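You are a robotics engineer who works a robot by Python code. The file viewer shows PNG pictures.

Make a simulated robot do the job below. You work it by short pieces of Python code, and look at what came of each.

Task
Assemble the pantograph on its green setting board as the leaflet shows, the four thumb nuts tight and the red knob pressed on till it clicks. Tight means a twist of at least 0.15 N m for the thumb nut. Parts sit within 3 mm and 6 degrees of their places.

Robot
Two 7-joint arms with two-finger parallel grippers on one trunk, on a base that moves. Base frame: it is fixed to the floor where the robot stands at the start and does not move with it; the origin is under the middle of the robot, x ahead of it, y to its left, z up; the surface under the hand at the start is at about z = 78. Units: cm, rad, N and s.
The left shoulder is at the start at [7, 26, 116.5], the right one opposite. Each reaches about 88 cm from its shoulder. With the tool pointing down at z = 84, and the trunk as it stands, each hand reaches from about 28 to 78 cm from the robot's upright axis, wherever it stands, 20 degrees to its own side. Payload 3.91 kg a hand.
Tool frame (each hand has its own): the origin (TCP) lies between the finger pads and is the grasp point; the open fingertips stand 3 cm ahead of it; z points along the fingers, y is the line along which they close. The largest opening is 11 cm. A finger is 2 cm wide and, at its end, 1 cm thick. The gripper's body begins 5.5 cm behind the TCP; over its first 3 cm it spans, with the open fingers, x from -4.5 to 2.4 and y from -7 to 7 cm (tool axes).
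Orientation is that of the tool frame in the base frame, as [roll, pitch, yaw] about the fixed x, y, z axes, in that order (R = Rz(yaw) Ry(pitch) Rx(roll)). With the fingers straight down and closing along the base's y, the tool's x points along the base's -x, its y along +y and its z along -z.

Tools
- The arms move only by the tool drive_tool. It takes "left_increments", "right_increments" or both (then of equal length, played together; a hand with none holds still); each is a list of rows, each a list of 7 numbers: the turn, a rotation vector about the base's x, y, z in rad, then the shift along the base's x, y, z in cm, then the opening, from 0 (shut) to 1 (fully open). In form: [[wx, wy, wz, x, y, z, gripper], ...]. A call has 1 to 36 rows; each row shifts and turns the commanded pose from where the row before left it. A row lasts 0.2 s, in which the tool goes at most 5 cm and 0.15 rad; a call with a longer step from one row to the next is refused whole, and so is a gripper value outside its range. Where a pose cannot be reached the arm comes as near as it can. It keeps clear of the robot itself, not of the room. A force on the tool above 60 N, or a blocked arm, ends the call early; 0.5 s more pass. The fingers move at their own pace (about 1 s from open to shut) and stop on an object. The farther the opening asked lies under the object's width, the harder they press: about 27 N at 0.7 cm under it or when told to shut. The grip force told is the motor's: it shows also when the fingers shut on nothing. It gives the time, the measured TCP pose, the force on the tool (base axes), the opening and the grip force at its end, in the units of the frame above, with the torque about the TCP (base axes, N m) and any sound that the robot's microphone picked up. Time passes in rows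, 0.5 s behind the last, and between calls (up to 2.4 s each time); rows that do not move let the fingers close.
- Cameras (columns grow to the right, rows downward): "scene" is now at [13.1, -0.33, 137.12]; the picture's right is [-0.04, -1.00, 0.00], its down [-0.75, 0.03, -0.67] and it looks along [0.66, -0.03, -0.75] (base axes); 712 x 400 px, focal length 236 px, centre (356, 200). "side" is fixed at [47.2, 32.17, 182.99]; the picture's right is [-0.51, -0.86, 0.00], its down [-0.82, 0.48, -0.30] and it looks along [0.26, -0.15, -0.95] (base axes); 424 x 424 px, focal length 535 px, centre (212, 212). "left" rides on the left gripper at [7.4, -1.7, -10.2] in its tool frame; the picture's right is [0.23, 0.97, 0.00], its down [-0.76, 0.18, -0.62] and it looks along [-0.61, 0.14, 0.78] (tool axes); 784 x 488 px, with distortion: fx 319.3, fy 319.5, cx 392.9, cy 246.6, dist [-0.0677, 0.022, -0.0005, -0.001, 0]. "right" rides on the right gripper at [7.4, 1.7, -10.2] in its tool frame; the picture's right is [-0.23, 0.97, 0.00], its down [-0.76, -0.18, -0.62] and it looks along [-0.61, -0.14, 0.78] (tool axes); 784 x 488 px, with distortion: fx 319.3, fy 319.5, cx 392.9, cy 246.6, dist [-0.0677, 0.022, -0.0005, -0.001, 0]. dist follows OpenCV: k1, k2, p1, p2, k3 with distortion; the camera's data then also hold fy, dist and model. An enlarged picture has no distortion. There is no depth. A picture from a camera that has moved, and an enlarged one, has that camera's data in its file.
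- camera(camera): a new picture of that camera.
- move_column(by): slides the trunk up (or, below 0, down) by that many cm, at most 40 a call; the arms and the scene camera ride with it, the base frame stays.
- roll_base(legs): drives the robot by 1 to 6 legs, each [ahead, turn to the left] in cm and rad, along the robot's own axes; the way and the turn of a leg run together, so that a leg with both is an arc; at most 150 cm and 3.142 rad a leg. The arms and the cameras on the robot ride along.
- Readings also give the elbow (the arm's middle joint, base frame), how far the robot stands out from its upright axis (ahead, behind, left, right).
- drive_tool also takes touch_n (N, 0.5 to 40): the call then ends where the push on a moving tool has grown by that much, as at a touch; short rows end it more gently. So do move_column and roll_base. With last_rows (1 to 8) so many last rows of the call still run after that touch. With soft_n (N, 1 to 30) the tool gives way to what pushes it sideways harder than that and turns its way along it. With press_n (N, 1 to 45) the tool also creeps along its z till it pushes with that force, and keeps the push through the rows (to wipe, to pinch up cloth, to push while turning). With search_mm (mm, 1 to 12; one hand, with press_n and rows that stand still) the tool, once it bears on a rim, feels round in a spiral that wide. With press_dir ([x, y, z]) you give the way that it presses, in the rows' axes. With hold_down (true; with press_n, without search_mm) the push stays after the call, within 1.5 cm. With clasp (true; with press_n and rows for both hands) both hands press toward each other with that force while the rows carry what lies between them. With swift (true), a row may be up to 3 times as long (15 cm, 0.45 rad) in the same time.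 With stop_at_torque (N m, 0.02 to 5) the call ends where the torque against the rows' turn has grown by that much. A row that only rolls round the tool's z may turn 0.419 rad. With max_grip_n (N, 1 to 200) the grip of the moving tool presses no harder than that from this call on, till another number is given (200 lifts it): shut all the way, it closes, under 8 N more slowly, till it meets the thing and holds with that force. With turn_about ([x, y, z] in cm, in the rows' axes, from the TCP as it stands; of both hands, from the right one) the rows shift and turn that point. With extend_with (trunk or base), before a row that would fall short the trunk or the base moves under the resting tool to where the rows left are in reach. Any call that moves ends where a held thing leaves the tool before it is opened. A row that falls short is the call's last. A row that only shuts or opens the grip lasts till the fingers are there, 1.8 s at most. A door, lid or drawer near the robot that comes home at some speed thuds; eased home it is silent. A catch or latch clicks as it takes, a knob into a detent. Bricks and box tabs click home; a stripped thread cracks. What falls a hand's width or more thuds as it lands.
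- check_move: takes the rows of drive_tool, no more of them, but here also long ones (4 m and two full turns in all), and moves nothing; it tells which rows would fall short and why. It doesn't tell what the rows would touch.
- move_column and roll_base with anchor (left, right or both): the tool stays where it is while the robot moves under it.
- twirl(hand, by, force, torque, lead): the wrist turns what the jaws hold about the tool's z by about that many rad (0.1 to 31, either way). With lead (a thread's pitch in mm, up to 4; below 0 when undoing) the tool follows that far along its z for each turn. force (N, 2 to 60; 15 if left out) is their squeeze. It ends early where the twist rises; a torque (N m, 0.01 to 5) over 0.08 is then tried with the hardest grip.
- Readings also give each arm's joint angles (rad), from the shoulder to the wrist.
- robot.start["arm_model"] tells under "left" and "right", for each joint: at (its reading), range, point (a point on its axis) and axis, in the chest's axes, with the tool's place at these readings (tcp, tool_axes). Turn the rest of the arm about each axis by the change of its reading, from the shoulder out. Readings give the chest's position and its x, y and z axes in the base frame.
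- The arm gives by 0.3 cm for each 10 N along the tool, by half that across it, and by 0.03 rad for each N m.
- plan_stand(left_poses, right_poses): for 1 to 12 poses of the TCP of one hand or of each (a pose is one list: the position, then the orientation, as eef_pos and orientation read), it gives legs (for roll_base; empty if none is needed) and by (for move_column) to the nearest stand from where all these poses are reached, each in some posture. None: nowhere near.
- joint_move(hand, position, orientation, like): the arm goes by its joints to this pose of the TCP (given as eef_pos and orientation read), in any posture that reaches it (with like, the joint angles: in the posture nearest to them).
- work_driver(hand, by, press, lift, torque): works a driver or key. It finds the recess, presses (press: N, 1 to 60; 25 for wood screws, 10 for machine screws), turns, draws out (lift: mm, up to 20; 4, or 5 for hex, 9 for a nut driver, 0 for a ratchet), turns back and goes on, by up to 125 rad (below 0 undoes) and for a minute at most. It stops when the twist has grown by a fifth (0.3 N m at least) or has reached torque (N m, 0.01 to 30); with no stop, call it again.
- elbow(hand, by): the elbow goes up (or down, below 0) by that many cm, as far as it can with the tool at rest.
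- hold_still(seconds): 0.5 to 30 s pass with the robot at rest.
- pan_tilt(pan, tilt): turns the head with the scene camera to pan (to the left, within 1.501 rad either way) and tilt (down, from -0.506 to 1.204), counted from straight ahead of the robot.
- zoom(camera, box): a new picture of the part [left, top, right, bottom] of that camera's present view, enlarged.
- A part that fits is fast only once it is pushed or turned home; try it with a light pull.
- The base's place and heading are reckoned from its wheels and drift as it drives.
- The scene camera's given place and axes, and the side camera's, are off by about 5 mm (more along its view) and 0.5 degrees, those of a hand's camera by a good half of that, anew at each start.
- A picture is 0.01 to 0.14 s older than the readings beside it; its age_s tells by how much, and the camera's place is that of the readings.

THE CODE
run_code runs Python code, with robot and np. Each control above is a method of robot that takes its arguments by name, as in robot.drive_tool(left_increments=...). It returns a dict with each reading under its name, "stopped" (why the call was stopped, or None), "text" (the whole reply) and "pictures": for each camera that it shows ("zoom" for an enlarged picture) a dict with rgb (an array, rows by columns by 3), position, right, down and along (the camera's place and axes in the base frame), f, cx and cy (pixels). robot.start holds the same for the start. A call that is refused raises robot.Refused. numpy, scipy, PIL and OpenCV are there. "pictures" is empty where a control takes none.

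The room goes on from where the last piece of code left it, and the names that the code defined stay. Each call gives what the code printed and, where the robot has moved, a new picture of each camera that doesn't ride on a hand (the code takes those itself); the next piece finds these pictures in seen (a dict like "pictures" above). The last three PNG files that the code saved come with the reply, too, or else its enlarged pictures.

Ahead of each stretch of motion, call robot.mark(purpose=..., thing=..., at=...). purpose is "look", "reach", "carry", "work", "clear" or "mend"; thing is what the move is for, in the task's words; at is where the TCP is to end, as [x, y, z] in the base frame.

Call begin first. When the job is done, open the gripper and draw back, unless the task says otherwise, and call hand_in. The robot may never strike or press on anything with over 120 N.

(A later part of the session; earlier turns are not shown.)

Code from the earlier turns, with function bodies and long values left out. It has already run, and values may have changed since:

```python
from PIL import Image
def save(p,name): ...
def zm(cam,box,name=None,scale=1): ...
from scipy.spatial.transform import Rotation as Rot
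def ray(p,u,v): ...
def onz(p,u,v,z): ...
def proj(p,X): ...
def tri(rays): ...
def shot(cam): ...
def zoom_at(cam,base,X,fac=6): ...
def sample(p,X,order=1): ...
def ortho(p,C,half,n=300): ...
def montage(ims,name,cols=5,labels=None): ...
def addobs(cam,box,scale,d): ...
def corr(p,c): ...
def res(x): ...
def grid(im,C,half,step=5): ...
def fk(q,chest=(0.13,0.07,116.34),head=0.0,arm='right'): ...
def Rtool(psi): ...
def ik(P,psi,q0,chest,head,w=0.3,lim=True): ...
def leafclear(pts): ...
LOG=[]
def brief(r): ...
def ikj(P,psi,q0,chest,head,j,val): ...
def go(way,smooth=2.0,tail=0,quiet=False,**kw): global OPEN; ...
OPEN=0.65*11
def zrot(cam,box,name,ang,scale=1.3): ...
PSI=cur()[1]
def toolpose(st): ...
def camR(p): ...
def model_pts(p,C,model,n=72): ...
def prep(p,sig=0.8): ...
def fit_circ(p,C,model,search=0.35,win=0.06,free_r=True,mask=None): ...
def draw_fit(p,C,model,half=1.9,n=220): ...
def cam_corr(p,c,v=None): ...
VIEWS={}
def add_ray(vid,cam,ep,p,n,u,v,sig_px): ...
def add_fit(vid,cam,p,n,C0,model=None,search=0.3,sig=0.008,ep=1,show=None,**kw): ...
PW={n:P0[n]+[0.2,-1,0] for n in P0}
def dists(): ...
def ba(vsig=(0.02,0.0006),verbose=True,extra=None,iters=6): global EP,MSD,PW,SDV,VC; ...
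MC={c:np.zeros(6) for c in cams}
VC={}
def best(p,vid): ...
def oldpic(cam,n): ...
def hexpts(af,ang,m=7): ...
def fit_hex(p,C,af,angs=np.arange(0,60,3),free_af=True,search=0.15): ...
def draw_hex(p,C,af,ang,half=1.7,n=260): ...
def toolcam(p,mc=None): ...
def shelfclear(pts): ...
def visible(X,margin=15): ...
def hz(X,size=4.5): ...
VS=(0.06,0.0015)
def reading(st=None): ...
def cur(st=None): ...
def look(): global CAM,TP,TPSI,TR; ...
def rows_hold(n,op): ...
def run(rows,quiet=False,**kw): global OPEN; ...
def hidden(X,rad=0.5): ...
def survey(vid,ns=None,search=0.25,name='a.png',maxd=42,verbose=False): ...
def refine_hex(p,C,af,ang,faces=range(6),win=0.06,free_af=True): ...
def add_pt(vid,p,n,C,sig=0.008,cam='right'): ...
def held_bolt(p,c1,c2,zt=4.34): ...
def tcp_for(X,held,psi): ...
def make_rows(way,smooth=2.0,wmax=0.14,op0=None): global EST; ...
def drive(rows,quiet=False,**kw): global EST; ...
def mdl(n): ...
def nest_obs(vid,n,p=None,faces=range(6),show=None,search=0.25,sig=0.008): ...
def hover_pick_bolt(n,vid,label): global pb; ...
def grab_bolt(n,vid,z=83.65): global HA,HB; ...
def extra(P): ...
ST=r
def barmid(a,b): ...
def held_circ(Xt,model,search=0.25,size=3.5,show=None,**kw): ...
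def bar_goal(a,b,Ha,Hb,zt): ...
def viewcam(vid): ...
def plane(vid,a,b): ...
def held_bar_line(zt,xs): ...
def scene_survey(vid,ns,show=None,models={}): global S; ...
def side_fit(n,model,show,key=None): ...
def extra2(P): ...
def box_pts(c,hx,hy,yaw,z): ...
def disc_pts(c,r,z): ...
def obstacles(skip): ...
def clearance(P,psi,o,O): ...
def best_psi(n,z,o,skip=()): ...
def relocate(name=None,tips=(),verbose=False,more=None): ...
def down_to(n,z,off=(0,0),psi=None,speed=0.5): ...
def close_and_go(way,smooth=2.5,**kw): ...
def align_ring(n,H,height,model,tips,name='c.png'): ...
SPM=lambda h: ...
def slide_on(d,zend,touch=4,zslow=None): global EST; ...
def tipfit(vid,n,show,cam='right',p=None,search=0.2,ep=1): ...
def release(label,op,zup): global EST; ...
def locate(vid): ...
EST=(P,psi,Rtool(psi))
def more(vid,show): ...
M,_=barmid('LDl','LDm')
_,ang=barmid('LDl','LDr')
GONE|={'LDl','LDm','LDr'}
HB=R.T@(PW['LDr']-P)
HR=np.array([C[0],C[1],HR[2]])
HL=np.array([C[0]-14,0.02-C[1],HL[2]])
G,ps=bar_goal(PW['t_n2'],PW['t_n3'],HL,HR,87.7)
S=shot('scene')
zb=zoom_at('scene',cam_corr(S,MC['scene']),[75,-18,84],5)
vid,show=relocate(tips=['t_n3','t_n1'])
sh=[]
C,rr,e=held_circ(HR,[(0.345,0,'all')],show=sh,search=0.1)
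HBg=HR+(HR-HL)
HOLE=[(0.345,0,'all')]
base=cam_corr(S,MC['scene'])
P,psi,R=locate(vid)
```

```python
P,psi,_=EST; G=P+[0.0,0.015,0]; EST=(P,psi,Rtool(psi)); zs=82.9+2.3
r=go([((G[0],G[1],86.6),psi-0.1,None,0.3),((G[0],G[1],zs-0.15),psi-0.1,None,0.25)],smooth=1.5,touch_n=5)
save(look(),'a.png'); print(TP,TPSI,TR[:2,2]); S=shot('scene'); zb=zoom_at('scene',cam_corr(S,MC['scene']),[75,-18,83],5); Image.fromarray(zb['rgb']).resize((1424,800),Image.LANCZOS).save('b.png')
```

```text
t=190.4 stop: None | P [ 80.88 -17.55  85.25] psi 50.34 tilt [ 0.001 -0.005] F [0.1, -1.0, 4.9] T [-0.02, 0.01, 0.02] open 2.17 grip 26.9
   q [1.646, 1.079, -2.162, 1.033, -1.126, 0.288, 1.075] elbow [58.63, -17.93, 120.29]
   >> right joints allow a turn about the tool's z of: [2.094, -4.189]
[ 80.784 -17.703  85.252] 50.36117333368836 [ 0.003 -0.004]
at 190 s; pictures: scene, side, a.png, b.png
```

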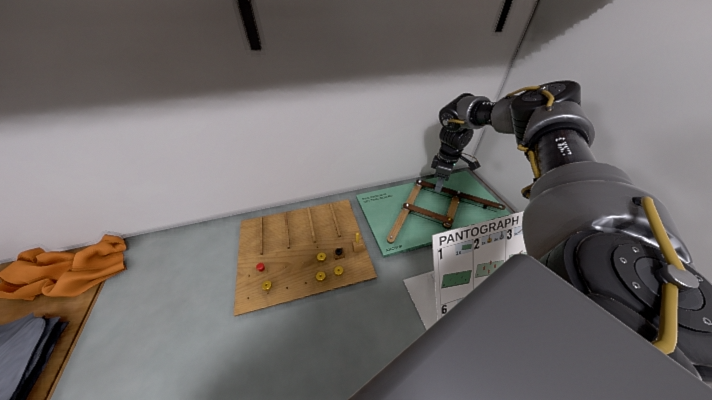

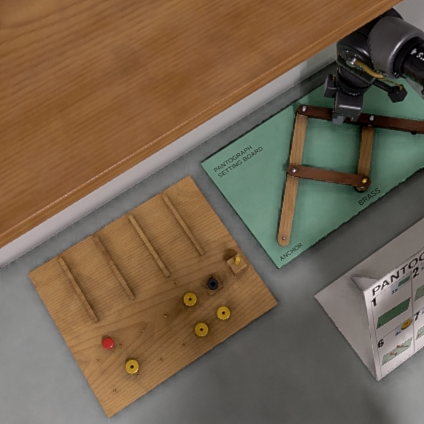

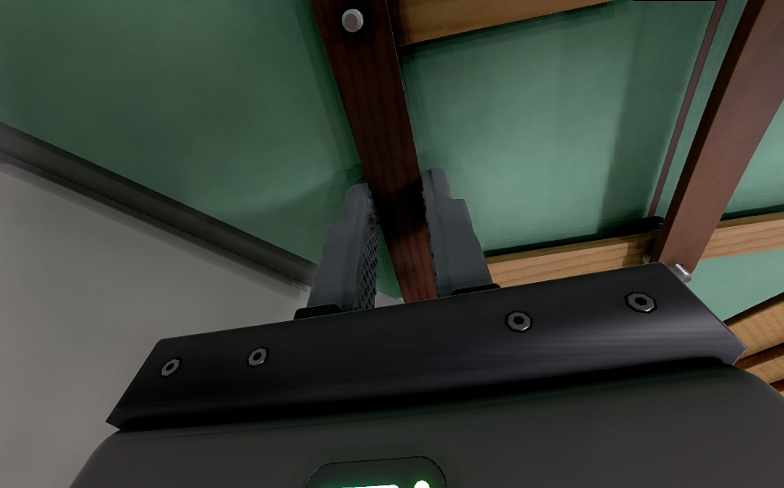

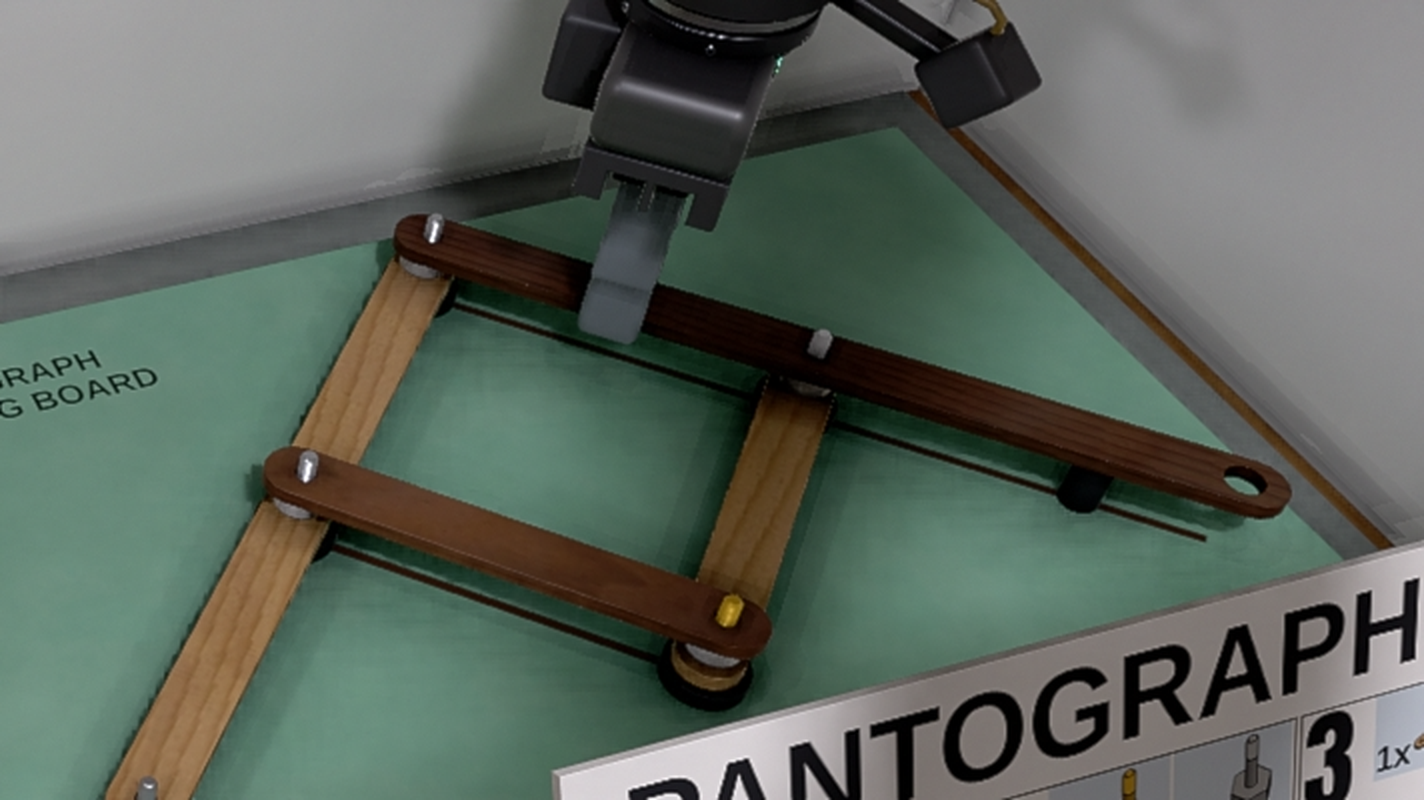

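```python
ba(vsig=VS,extra=extra,verbose=False)
P,psi=release('long dark bar',3.4,89); B=PW['nutA']
robot.mark(purpose='reach',thing='first thumb nut',at=[B[0],B[1],82.25])
r=go([((P[0],P[1],89),psi,None,2.5),((77,-11,91),60,None,4),((65,12,91.3),116,None,4.7),((B[0]+0.7,B[1]-1.2,90.5),140,3.4,4.5),((B[0],B[1],88.6),140,None,2.5),((B[0],B[1],85.8),140,None,1.6)],smooth=2.5)
relocate('c.png',verbose=True); H=down_to('nutA',82.25); GONE.add('nutA')
P,psi,_=EST; H[1]=0.0; ps=200; G=tcp_for(PW['t_n1']+[0,0,3.6+1.3],H,ps); print(G)
robot.mark(purpose='carry',thing='thumb nut onto the left bolt',at=[G[0],G[1],87])
r=close_and_go([((P[0],P[1],88),psi,None,2.2),((60,20,91.5),146,None,3),((G[0]-1.2,G[1]+2,92.8),ps,None,4.6),((G[0],G[1],G[2]+1.5),ps,None,2.5),(G,ps,None,1.2)])
NUTM=[(0.34,0,'all'),(1.22,0,'far')]
C,d,e=align_ring('n1',H,1.3,NUTM,['t_n3','t_n2','t_nb','t_n1']); save(CAM,'a.png'); pb=hz(PW['t_n1']+[0,0,1.8],5); Image.fromarray(pb['rgb']).resize((1568,976),Image.LANCZOS).save('b.png')
```

```text
t=195.8 stop: None | P [57.91 23.8  85.42] psi 139.78 tilt [0.004 0.002] F [-0.2, -0.3, -0.7] T [0.01, -0.02, -0.01] open 3.38 grip 0.2
   q [1.632, 0.468, -2.025, 2.103, -1.171, -0.166, 1.098] elbow [66.07, 3.97, 121.78]
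   >> right joints allow a turn about the tool's z of: [1.92, -4.189]
nutA [-0.003  0.045] [0.365 1.186] 0.0149 REJECT
nutC [0.017 0.027] [0.339 1.223] 0.003 
right mount [-0.2935, 0.0164, 0.3393, -0.0018, 0.0015, -0.0023] +- [0.019, 0.081, 0.0988, 0.0005, 0.0005, 0.0005] epoch [ 0.643 -0.924  0.101  0.     0.001 -0.01 ]
r41 1 rms 0.03 vc [ 0.018 -0.01   0.005] [0.089 0.207 0.084]
located [58.084 23.804 85.555] psi 139.67 tilt [0.002 0.002] | plan-loc [-0.12 -0.17  0.24] 0.33 read-loc [-0.17 -0.   -0.14] 0.11 cam-loc [0.01 0.02 0.01] -0.00
t=197.8 stop: None | P [57.88 23.72 82.2 ] psi 139.78 tilt [0.004 0.002] F [0.9, 0.5, -0.7] T [-0.01, -0.01, 0.02] open 3.38 grip 0.2
   q [1.557, 0.463, -2.046, 2.051, -1.141, -0.229, 1.049] elbow [65.85, 3.8, 118.92]
   >> right joints allow a turn about the tool's z of: [1.92, -4.014]
nutA [-0.035  0.   ] [0.375 1.197] 0.0117 REJECT
right mount [-0.2938, 0.0141, 0.3392, -0.0018, 0.0015, -0.0023] +- [0.0189, 0.081, 0.0988, 0.0005, 0.0005, 0.0005] epoch [ 0.644 -0.925  0.101  0.     0.001 -0.01 ]
r42 1 rms 0.05 vc [-0.033 -0.013 -0.017] [ 0.133 -0.358  0.016]
located [57.973 23.689 82.203] psi 139.66 tilt [0.003 0.004] | plan-loc [-0.01 -0.05  0.05] 0.00 read-loc [-0.09  0.03 -0.  ] 0.12 cam-loc [-0.04 -0.   -0.  ] 0.01
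in tool [0.028 0.06  1.978]
[74.813 -2.956 90.718]
t=202.0 stop: None | P [74.76 -2.99 90.65] psi 200.00 tilt [0.    0.003] F [-0.7, 1.2, -0.6] T [-0.01, 0.0, 0.0] open 2.32 grip 27.1
   q [1.899, 1.07, -2.206, 1.674, -1.211, 0.12, -0.969] elbow [58.19, -17.89, 124.99]
   >> right joints allow a turn about the tool's z of: [4.014, -2.094]
t_n3 [-0.001  0.058] [0.203] 0.0031 
t_n1 [0.035 0.092] [0.198] 0.0008 
right mount [-0.2906, 0.0233, 0.3396, -0.0018, 0.0016, -0.0024] +- [0.018, 0.0807, 0.0988, 0.0005, 0.0005, 0.0005] epoch [ 0.639 -0.921  0.1    0.     0.001 -0.01 ]
r43 2 rms 0.25 vc [0.06  0.015 0.032] [-0.237  0.637 -1.059]
located [74.886 -2.946 90.761] psi 200.00 tilt [-0.003  0.002] | plan-loc [-0.07 -0.01 -0.04] 0.00 read-loc [-0.13 -0.04 -0.11] -0.00 cam-loc [0.03 0.07 0.01] -0.07
held [0.025 0.003 1.978] [0.34  1.211] 0.0155
tip - ring bottom [-0.061  0.004 -3.64 ]
at 202 s; pictures: scene, side, c.png, a.png, b.png
```

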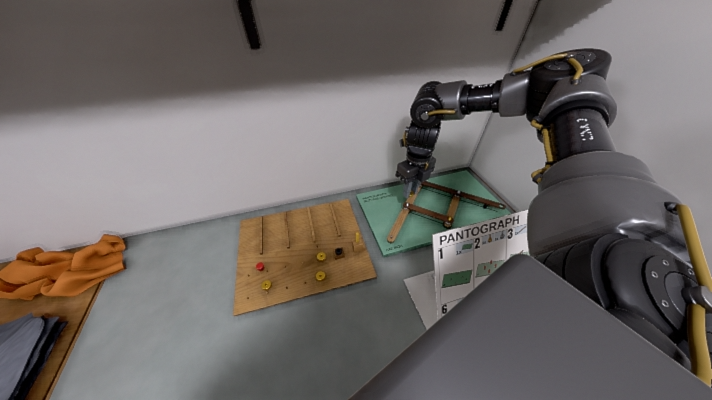

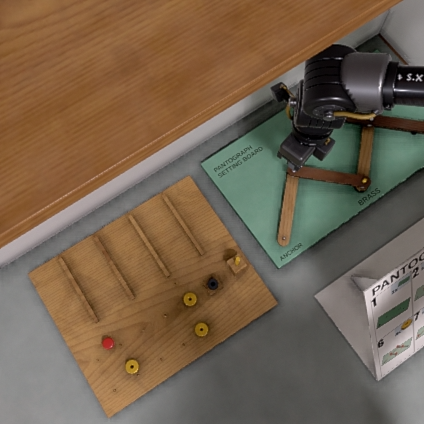

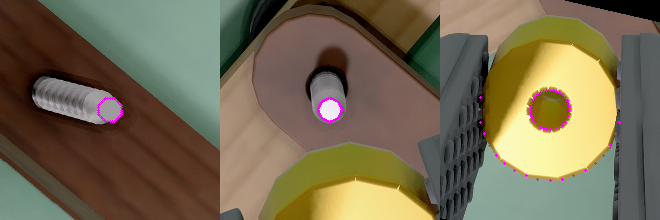

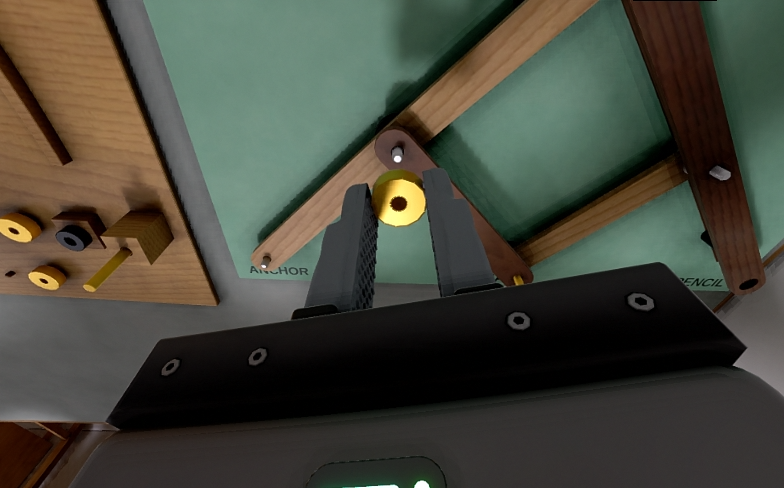

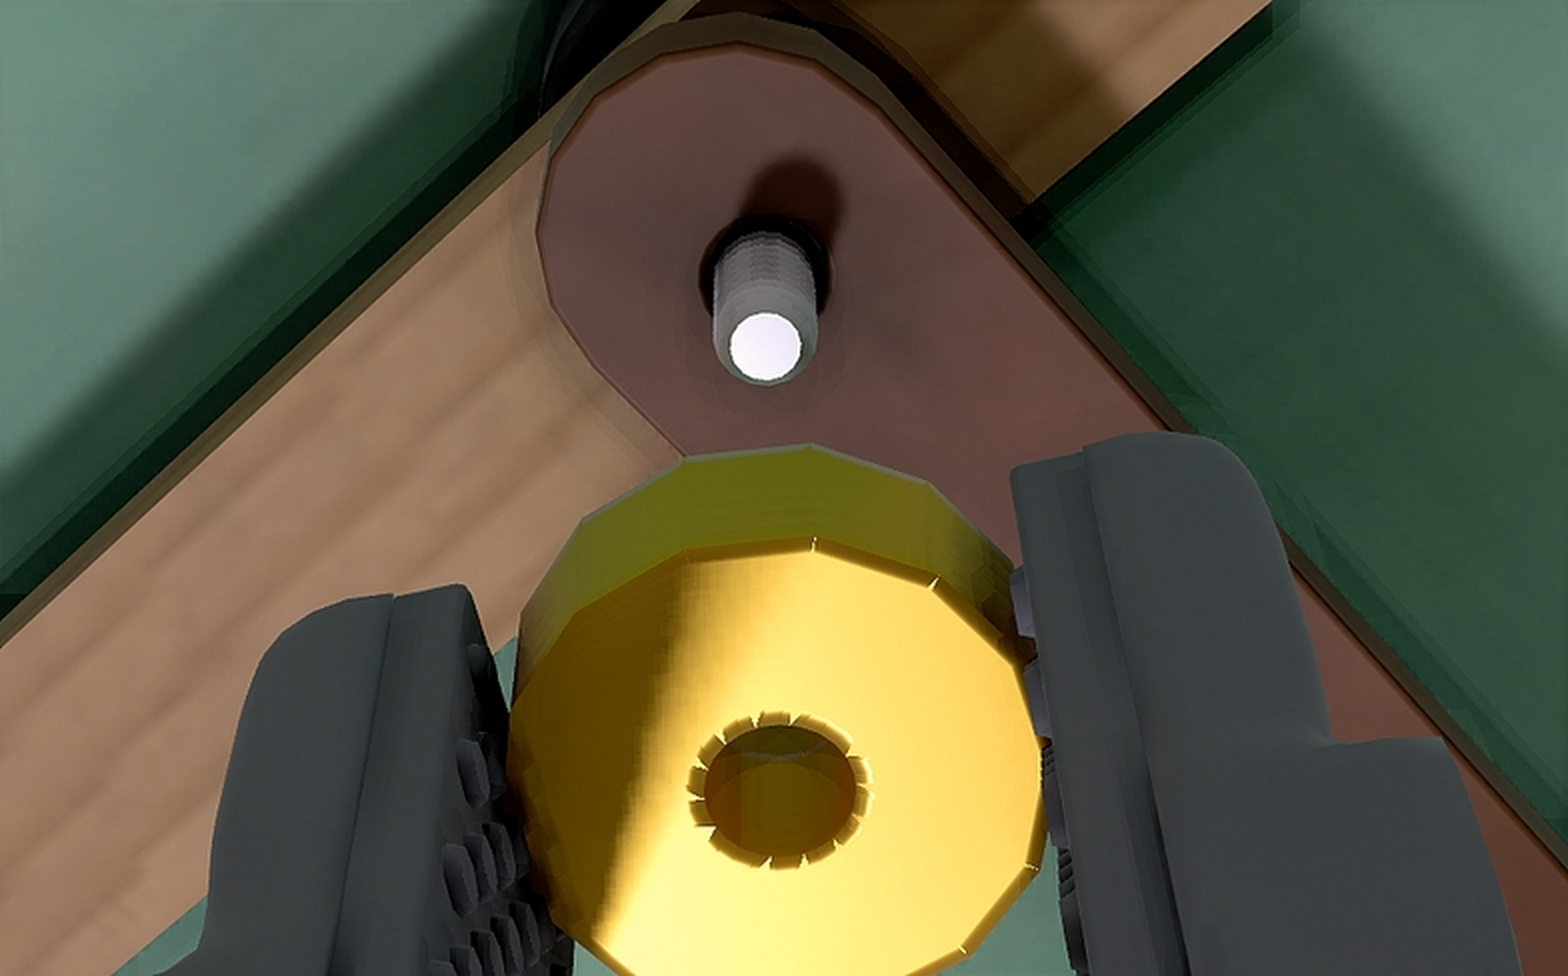

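```python
def set_nut(d,gain=0.8):
    global EST
    P,psi,_=EST; EST=(P,psi,Rtool(psi)); G=P+[gain*d[0],gain*d[1],0]; ztip=P[2]+d[2]
    r=go([((G[0],G[1],ztip+0.4),psi,None,0.5),((G[0],G[1],ztip-0.7),psi,None,0.15)],smooth=1.2,touch_n=3)
    look(); print('tip level',round(ztip,2),'cam TCP',TP,'aim',G[:2]); return ztip
def side_view(n,name='b.png',fac=6,dz=0):
    global S
    S=shot('scene'); zb=zoom_at('scene',cam_corr(S,MC['scene']),PW['t_'+n]+[0,0,dz],fac); im=Image.fromarray(zb['rgb']); im.crop((206,100,506,300)).resize((1200,800),Image.LANCZOS).save(name)
ZT=set_nut(d); side_view('n1'); save(hz(PW['t_n1']+[0,0,0.6],4),'a.png')
```

```text
t=205.9 stop: stopped in row 16 (right hand): the force on the tool changed by as much as was asked; the commanded pose now lies on the row's line, as far along as the tool got | P [74.71 -3.09 86.49] psi 200.00 tilt [0.    0.003] F [0.2, 0.2, 1.3] T [0.0, -0.01, 0.02] open 2.32 grip 26.8
   q [1.761, 1.063, -2.159, 1.632, -1.145, 0.068, -0.99] elbow [58.56, -17.27, 122.47]
   >> right joints allow a turn about the tool's z of: [4.014, -2.094]
   >> stopped in row 16 (right hand): the force on the tool changed by as much as was asked; the commanded pose now lies on the row's line, as far along as the tool got
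tip level 87.12 cam TCP [74.856 -2.967 86.63 ] aim [74.837 -2.942]
at 206 s; pictures: scene, side, b.png, a.png
```

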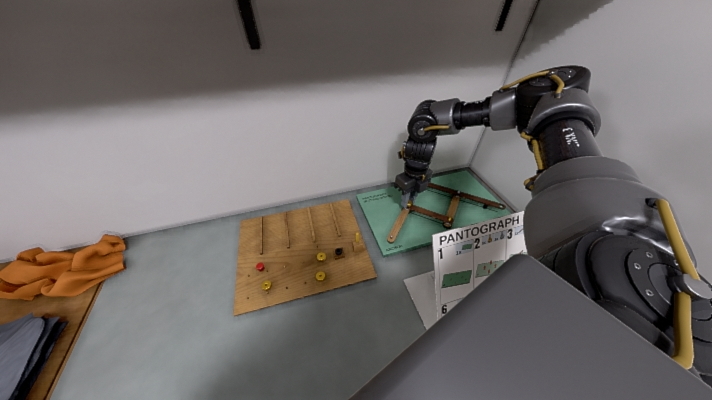

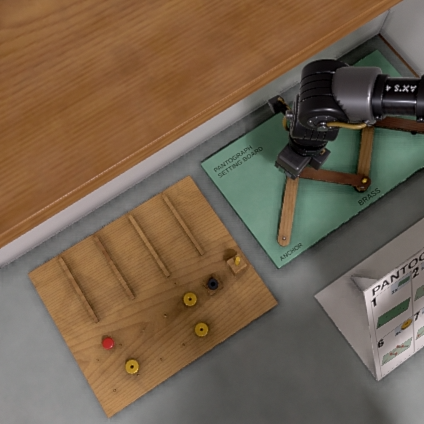

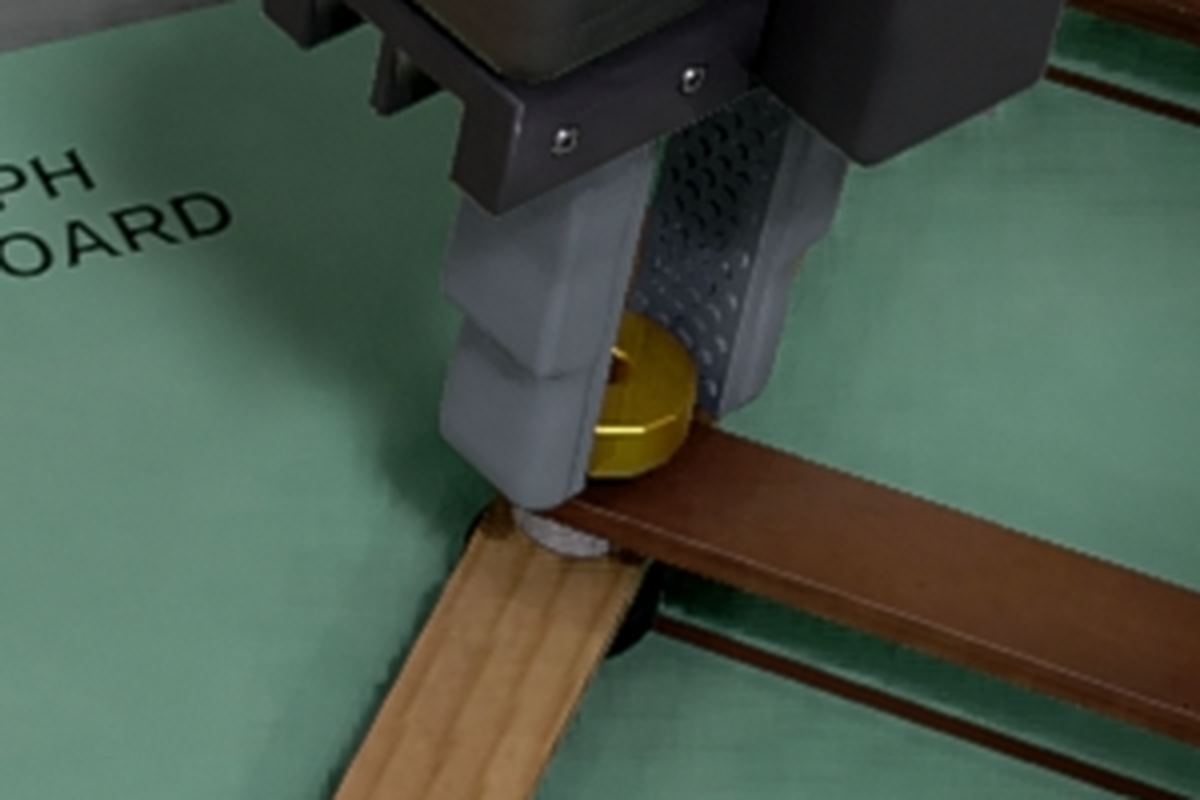

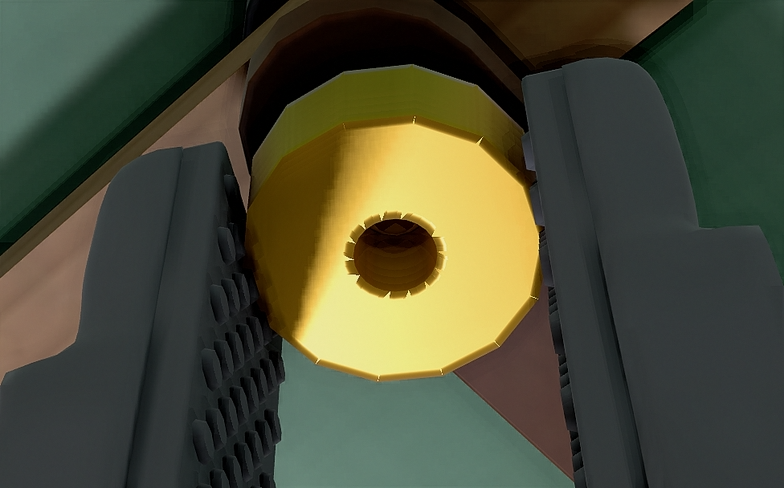

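```python
robot.mark(purpose='work',thing='thumb nut on the left bolt',at=[74.84,-2.95,86.2])
def roll_rows(deg,op,step=0.38):
    a=np.radians(deg); n=int(np.ceil(abs(a)/step))+1; w=np.ones(n); w[0]=w[-1]=0.5; w*=a/w.sum()
    return np.array([[0,0,x,0,0,0,op/11.] for x in w])
try:
    r=run(roll_rows(-200,0),press_n=4,stop_at_torque=0.15)
except robot.Refused as e:
    print('refused',e)
look(); print(TP,TPSI,TR[:2,2]); save(CAM,'a.png'); side_view('n1')
```

```text
t=208.8 stop: None | P [74.79 -3.   86.42] psi -0.03 tilt [0.002 0.004] F [0.4, 1.6, 2.6] T [0.05, -0.02, -0.03] open 2.32 grip 27.3
   q [1.45, 1.112, -1.656, 1.587, -1.374, -0.056, 2.417] elbow [57.9, -18.64, 117.9]
   >> right joints allow a turn about the tool's z of: [0.524, -5.585]
[74.732 -3.081 86.625] -0.17850683824803606 [0.004 0.003]
at 209 s; pictures: scene, side, a.png, b.png
```

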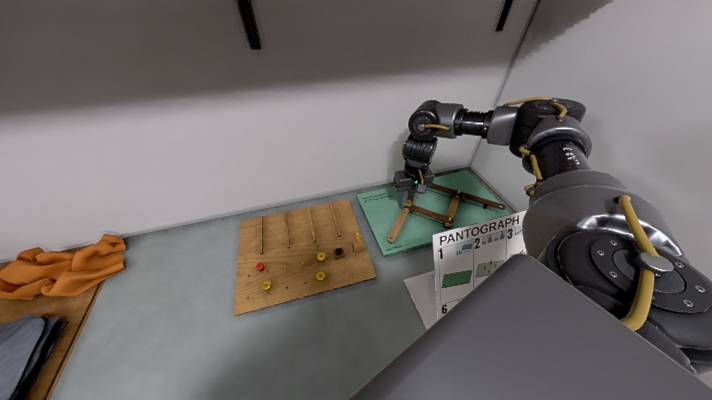

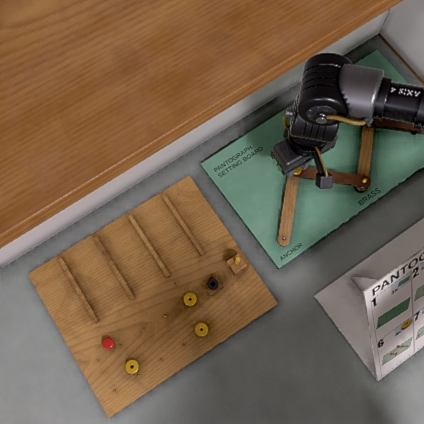

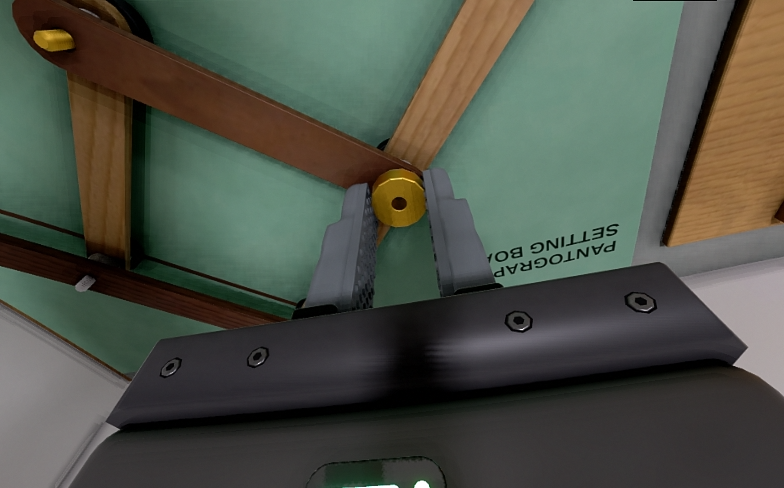

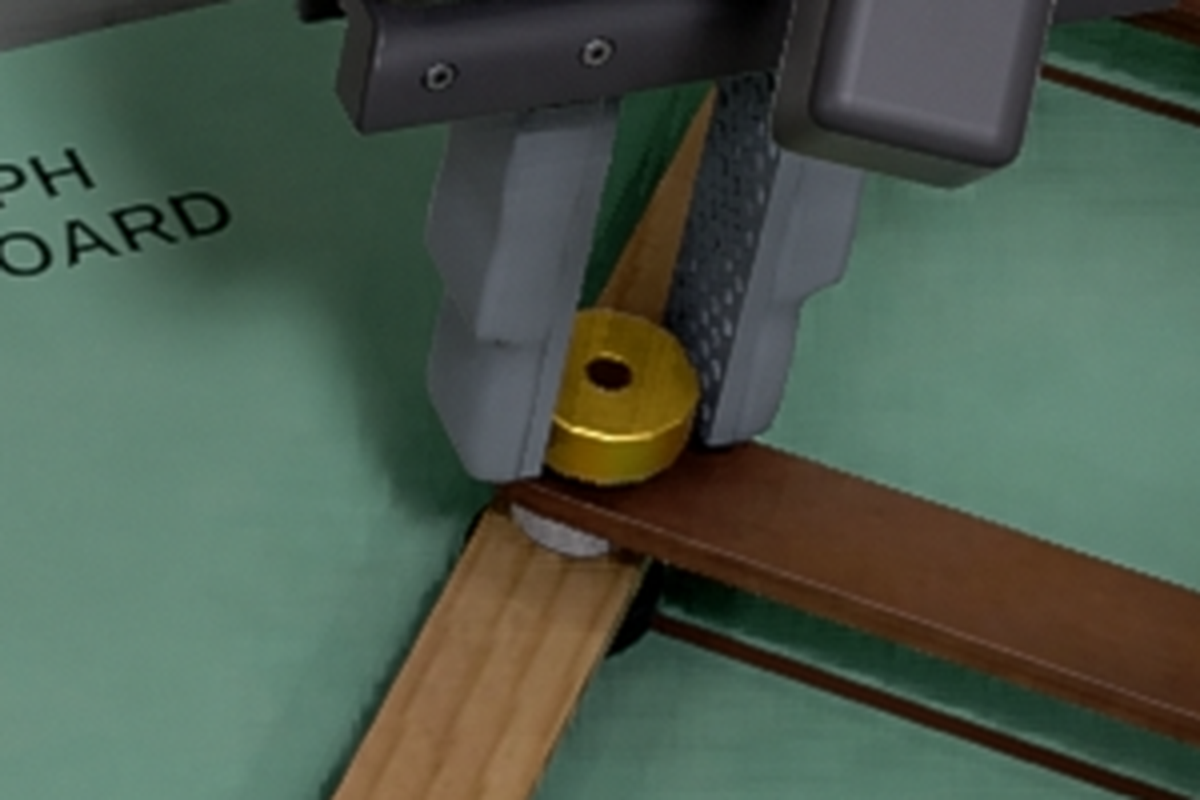

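```python
def nut_z(n,z0=84.5):
    """height of the nut's top from the scene camera, the nut being on the bolt's axis"""
    S=shot('scene'); base=cam_corr(S,MC['scene']); X=np.r_[PW['t_'+n][:2],z0]
    p=zoom_at('scene',base,X,6); q=cam_corr(p,MC['scene'],VC['s39'])
    C,rr,e=fit_circ(q,X,[(0.33,0,'all')],search=0.45,free_r=False); o=q['position']; dvec=C-o
    t=(X[:2]-o[:2])@dvec[:2]/(dvec[:2]@dvec[:2]); Y=o+t*dvec; print('nut top z %.3f'%Y[2],'lateral',(Y-X)[:2].round(3),round(e,3)); return Y[2]
nut_z('n1')
def tw(**kw):
    global ST,PSI,EST,OPEN
    r=robot.twirl(hand='right',**kw); ST=r; LOG.append(r['text']); PSI=reading()[1]; EST=reading(); OPEN=r['right_opening']; brief(r); return r
r=tw(by=28,lead=1.0,torque=0.3,force=15)
look(); print(TP,TPSI); save(CAM,'a.png'); side_view('n1'); nut_z('n1',84.2)
```

```text
nut top z 84.434 lateral [-0.021 -0.036] 0.042
t=267.3 stop: None | P [75.07 -3.16 86.03] psi -36.30 tilt [-0.009  0.015] F [-0.3, 0.1, 0.5] T [0.01, 0.02, 0.02] open 3.73 grip 0.1
   q [1.354, 1.108, -1.489, 1.55, -1.452, -0.079, 3.011] elbow [57.43, -18.36, 115.41]
   >> fingers rolled: 7.086
   >> strokes: 9
[75.07  -3.142 86.078] -36.41735245073428
nut top z 84.361 lateral [0.001 0.001] 0.028
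at 267 s; pictures: scene, side, a.png, b.png
```

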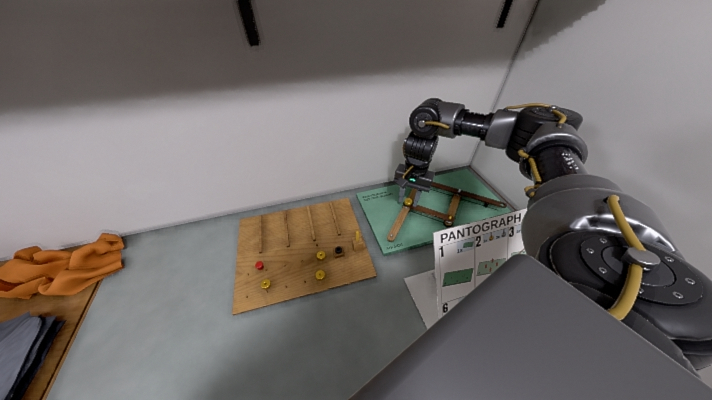

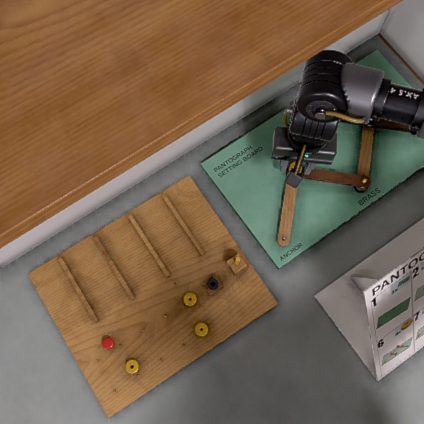

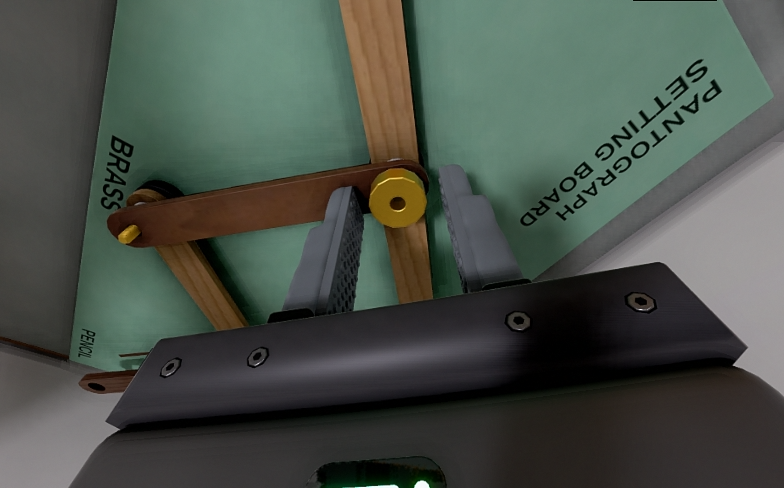

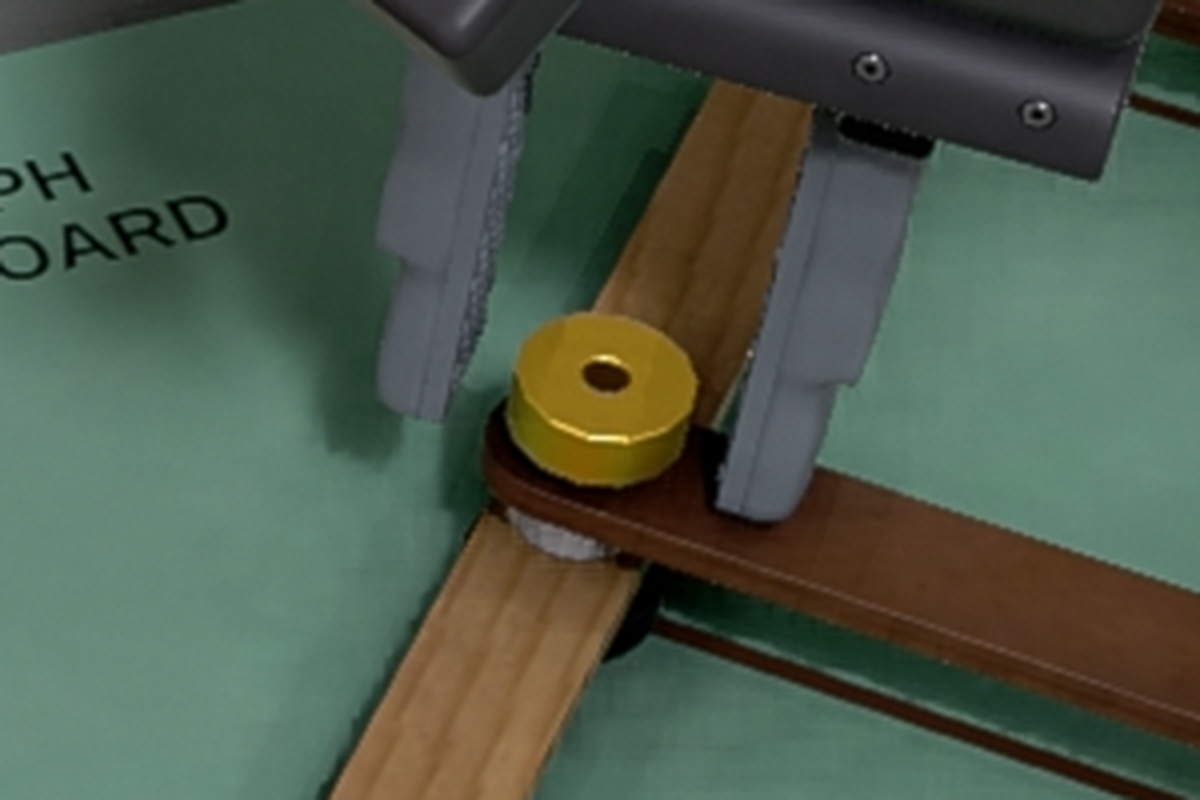

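```python
robot.mark(purpose='mend',thing='thumb nut on the left bolt: wind the wrist back from its limit',at=[74.83,-2.94,86.35])
P=(TP+reading()[0])/2; T_=np.r_[PW['t_n1'][:2],86.36]; dP=T_-P; R=reading()[2]
tilt=Rot.from_matrix(Rtool(PSI)@R.T).as_rotvec()
rows=np.r_[[[tilt[0]*0.5,tilt[1]*0.5,0.13,*(dP*[0.5,0.5,1]),OPEN/11]],roll_rows(215,OPEN)]
EST=(P,PSI,Rtool(PSI)); r=run(rows)
relocate(tips=['t_n2','t_n3','t_nb']); save(CAM,'a.png')
```

```text
t=270.0 stop: None | P [74.77 -3.04 86.3 ] psi 185.90 tilt [-0.004  0.   ] F [0.0, 0.9, -0.4] T [-0.01, -0.01, 0.03] open 3.73 grip 0.0
   q [1.752, 1.059, -2.152, 1.625, -1.148, 0.068, -0.745] elbow [58.86, -17.31, 122.54]
   >> right joints allow a turn about the tool's z of: [3.84, -2.269]
right mount [-0.2908, 0.0249, 0.3406, -0.0018, 0.0016, -0.0024] +- [0.018, 0.0806, 0.0987, 0.0005, 0.0005, 0.0005] epoch [ 0.638 -0.92   0.1    0.     0.001 -0.01 ]
r44 1 rms 0.02 vc [0.014 0.007 0.013] [-0.057  0.453 -0.187]
located [74.919 -2.928 86.341] psi 185.77 tilt [-0.005  0.001] | plan-loc [ 0.04 -0.11  0.02] 0.37 read-loc [-0.15 -0.11 -0.04] 0.13 cam-loc [0.02 0.02 0.01] -0.02
at 270 s; pictures: scene, side, a.png
```

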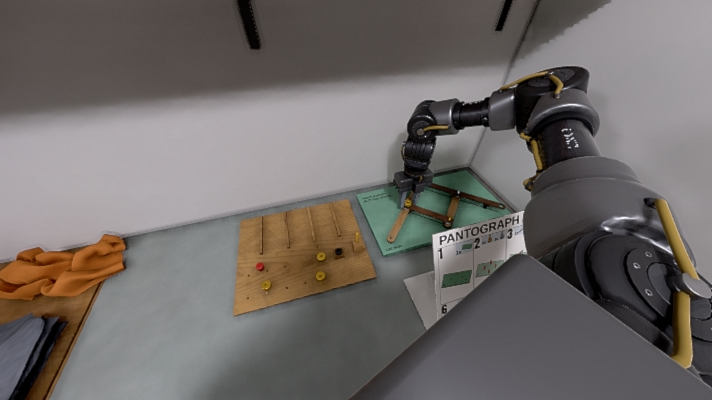

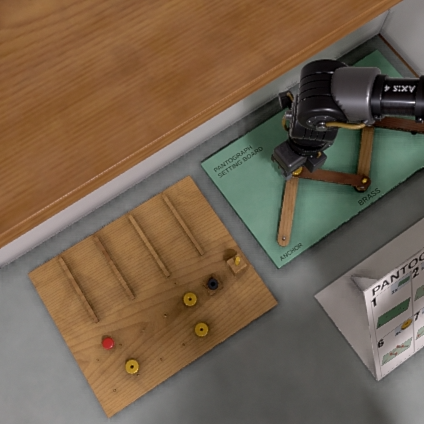

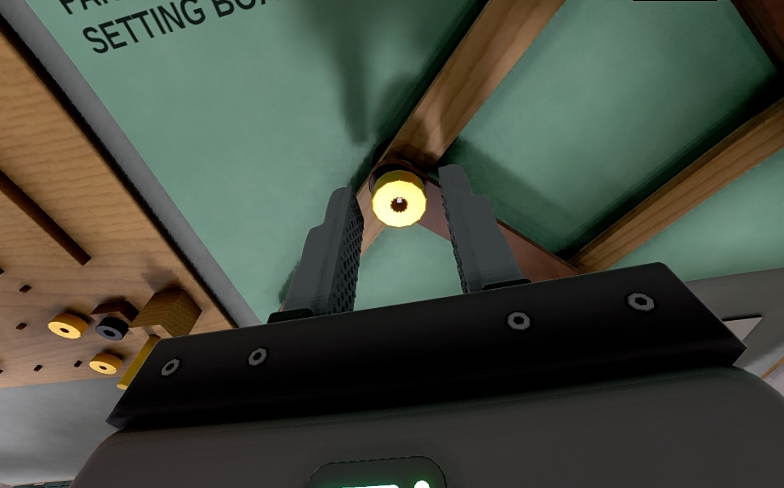

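```python
robot.mark(purpose='work',thing='thumb nut on the left bolt',at=[74.84,-2.95,86.15])
r=tw(by=18,lead=1.0,torque=0.3,force=15)
look(); print(TP,TPSI); save(CAM,'a.png'); side_view('n1'); nut_z('n1',84.2)
```

```text
t=328.7 stop: None | P [74.85 -3.02 86.13] psi 331.15 tilt [-0.013  0.009] F [0.2, 0.3, 0.0] T [0.03, -0.02, 0.02] open 3.78 grip 0.0
   q [1.319, 1.101, -1.45, 1.543, -1.466, -0.094, 2.878] elbow [57.93, -18.65, 115.74]
   >> fingers rolled: 9.39
   >> strokes: 10
[74.786 -3.039 86.112] 331.03583118212424
nut top z 84.250 lateral [0.001 0.002] 0.018
at 329 s; pictures: scene, side, a.png, b.png
```

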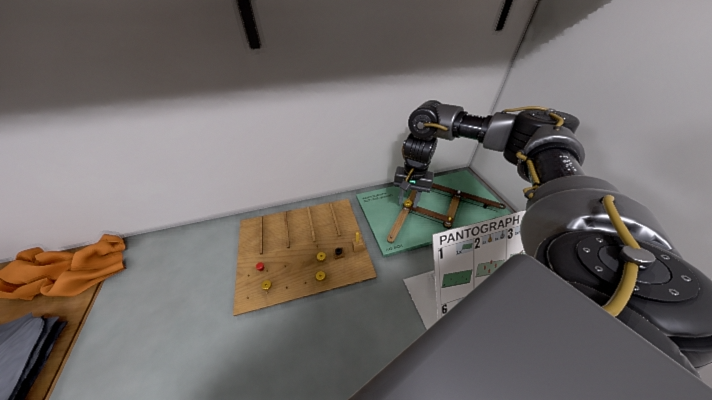

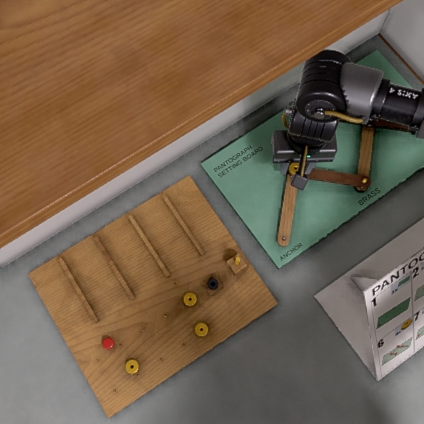

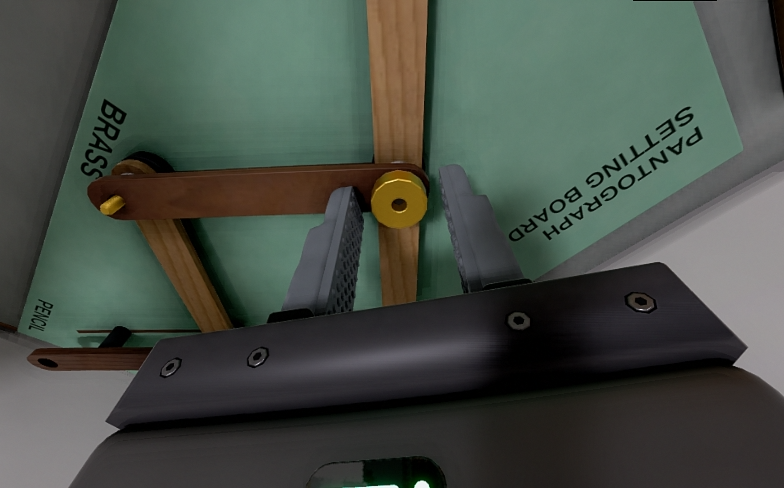

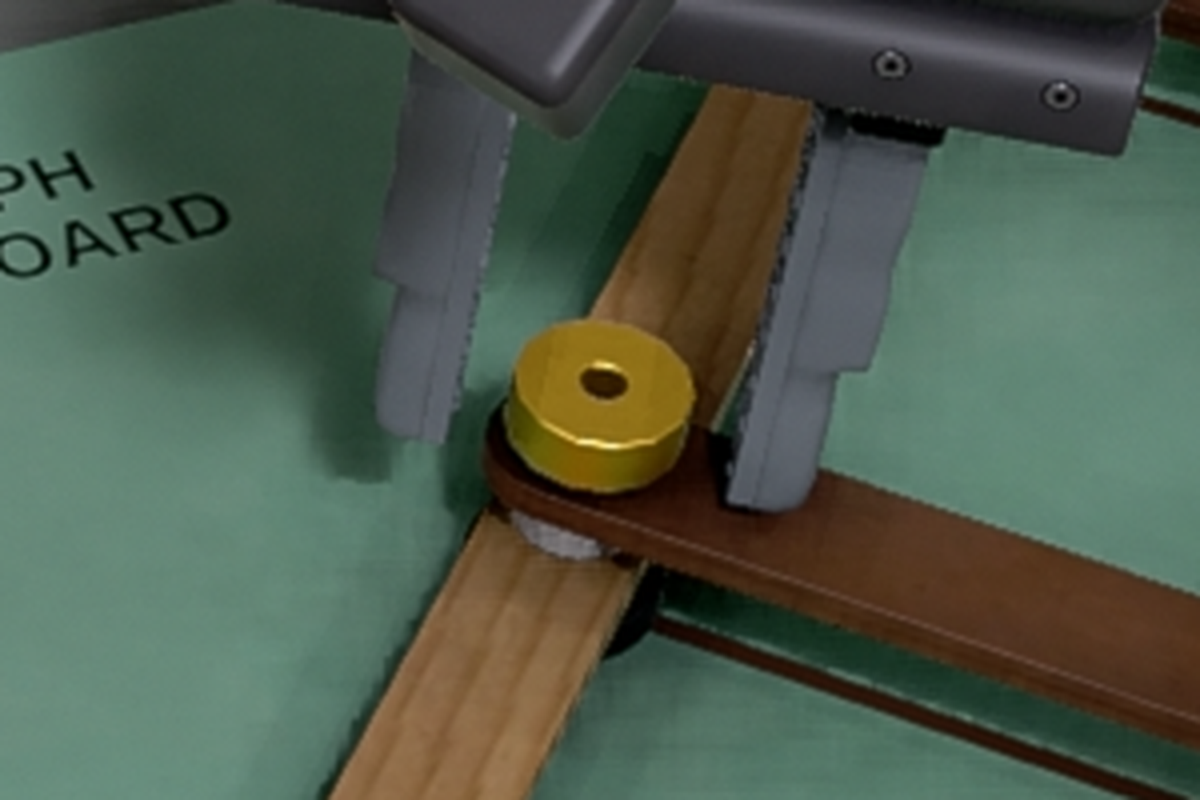

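```python
PSI=-28.85; P=(TP+reading()[0])/2; T_=np.r_[PW['t_n1'][:2],86.25]; dP=T_-P; R=reading()[2]
tilt=Rot.from_matrix(Rtool(PSI)@R.T).as_rotvec()
rows=np.r_[[[tilt[0]*0.7,tilt[1]*0.7,0.13,*(dP*[0.5,0.5,1]),3.3/11]],roll_rows(230,3.3),rows_hold(1,0)]
EST=(P,PSI,Rtool(PSI)); r=run(rows,max_grip_n=10)
r=run(roll_rows(-190,0,0.33),stop_at_torque=0.1,max_grip_n=10)
look(); print(TP,TPSI); nut_z('n1',84.2)
```

```text
t=333.2 stop: None | P [74.98 -3.09 86.31] psi 208.76 tilt [0.002 0.   ] F [-0.3, 0.1, 0.9] T [-0.03, 0.01, 0.01] open 2.4 grip 7.9
   q [1.77, 1.065, -2.157, 1.635, -1.152, 0.068, -1.14] elbow [58.83, -17.51, 122.27]
   >> right joints allow a turn about the tool's z of: [4.189, -1.92]
t=334.4 stop: stopped in row 4 (right hand): the torque grew by the amount asked; the commanded pose is now the measured one | P [75.02 -3.09 86.3 ] psi 186.76 tilt [0.003 0.001] F [-1.4, 0.0, -0.5] T [-0.02, 0.01, 0.02] open 2.33 grip 7.5
   q [1.719, 1.077, -2.072, 1.625, -1.196, 0.049, -0.773] elbow [58.47, -17.78, 121.25]
   >> right joints allow a turn about the tool's z of: [3.84, -2.269]
   >> stopped in row 4 (right hand): the torque grew by the amount asked; the commanded pose is now the measured one
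[75.022 -2.838 86.389] 186.57928182535593
nut top z 84.201 lateral [0.02  0.034] 0.035
at 334 s; pictures: scene, side, 575_zoom.png
```

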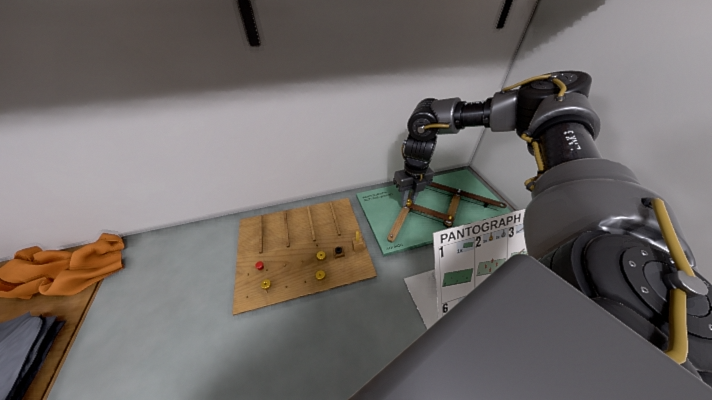

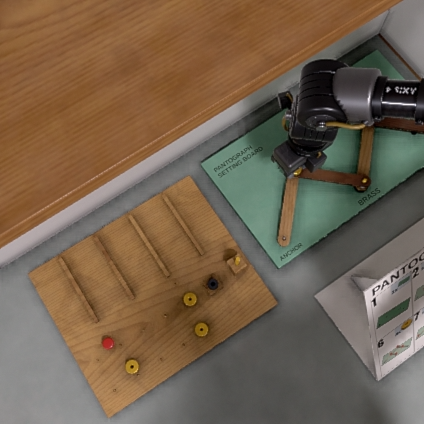

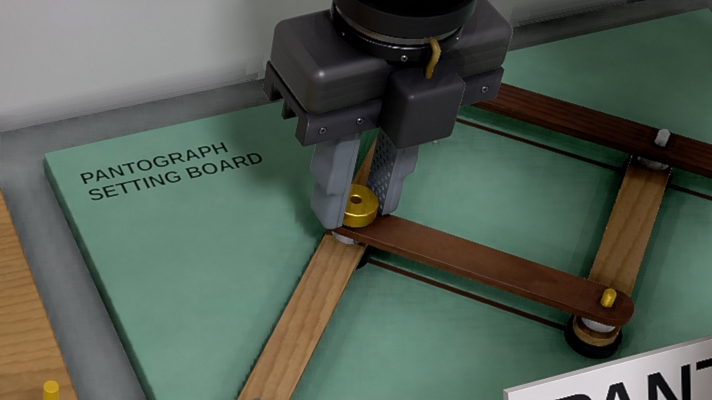

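```python
def tighten(n=30,step=0.04,tq=0.3):
    rows=np.r_[rows_hold(2,0),np.tile([0,0,-step,0,0,0,0],(n,1))]; p0=reading()[1]
    r=run(rows,stop_at_torque=tq,max_grip_n=200); print('turned %.1f deg'%(p0-reading()[1])); return r
r=tighten(); look(); nut_z('n1',84.2); save(hz(PW['t_n1']+[0,0,0.3],4),'a.png')
```

```text
t=338.5 stop: stopped in row 9 (right hand): the torque grew by the amount asked; the commanded pose is now the measured one | P [74.91 -3.09 86.35] psi 172.95 tilt [0.002 0.   ] F [-0.2, 0.9, 1.0] T [0.0, 0.02, -0.06] open 2.26 grip 26.4
   q [1.696, 1.08, -2.035, 1.621, -1.216, 0.04, -0.541] elbow [58.35, -18.06, 121.08]
   >> right joints allow a turn about the tool's z of: [3.491, -2.443]
   >> stopped in row 9 (right hand): the torque grew by the amount asked; the commanded pose is now the measured one
turned 13.8 deg
nut top z 84.227 lateral [-0.007 -0.012] 0.029
at 339 s; pictures: scene, side, a.png
```

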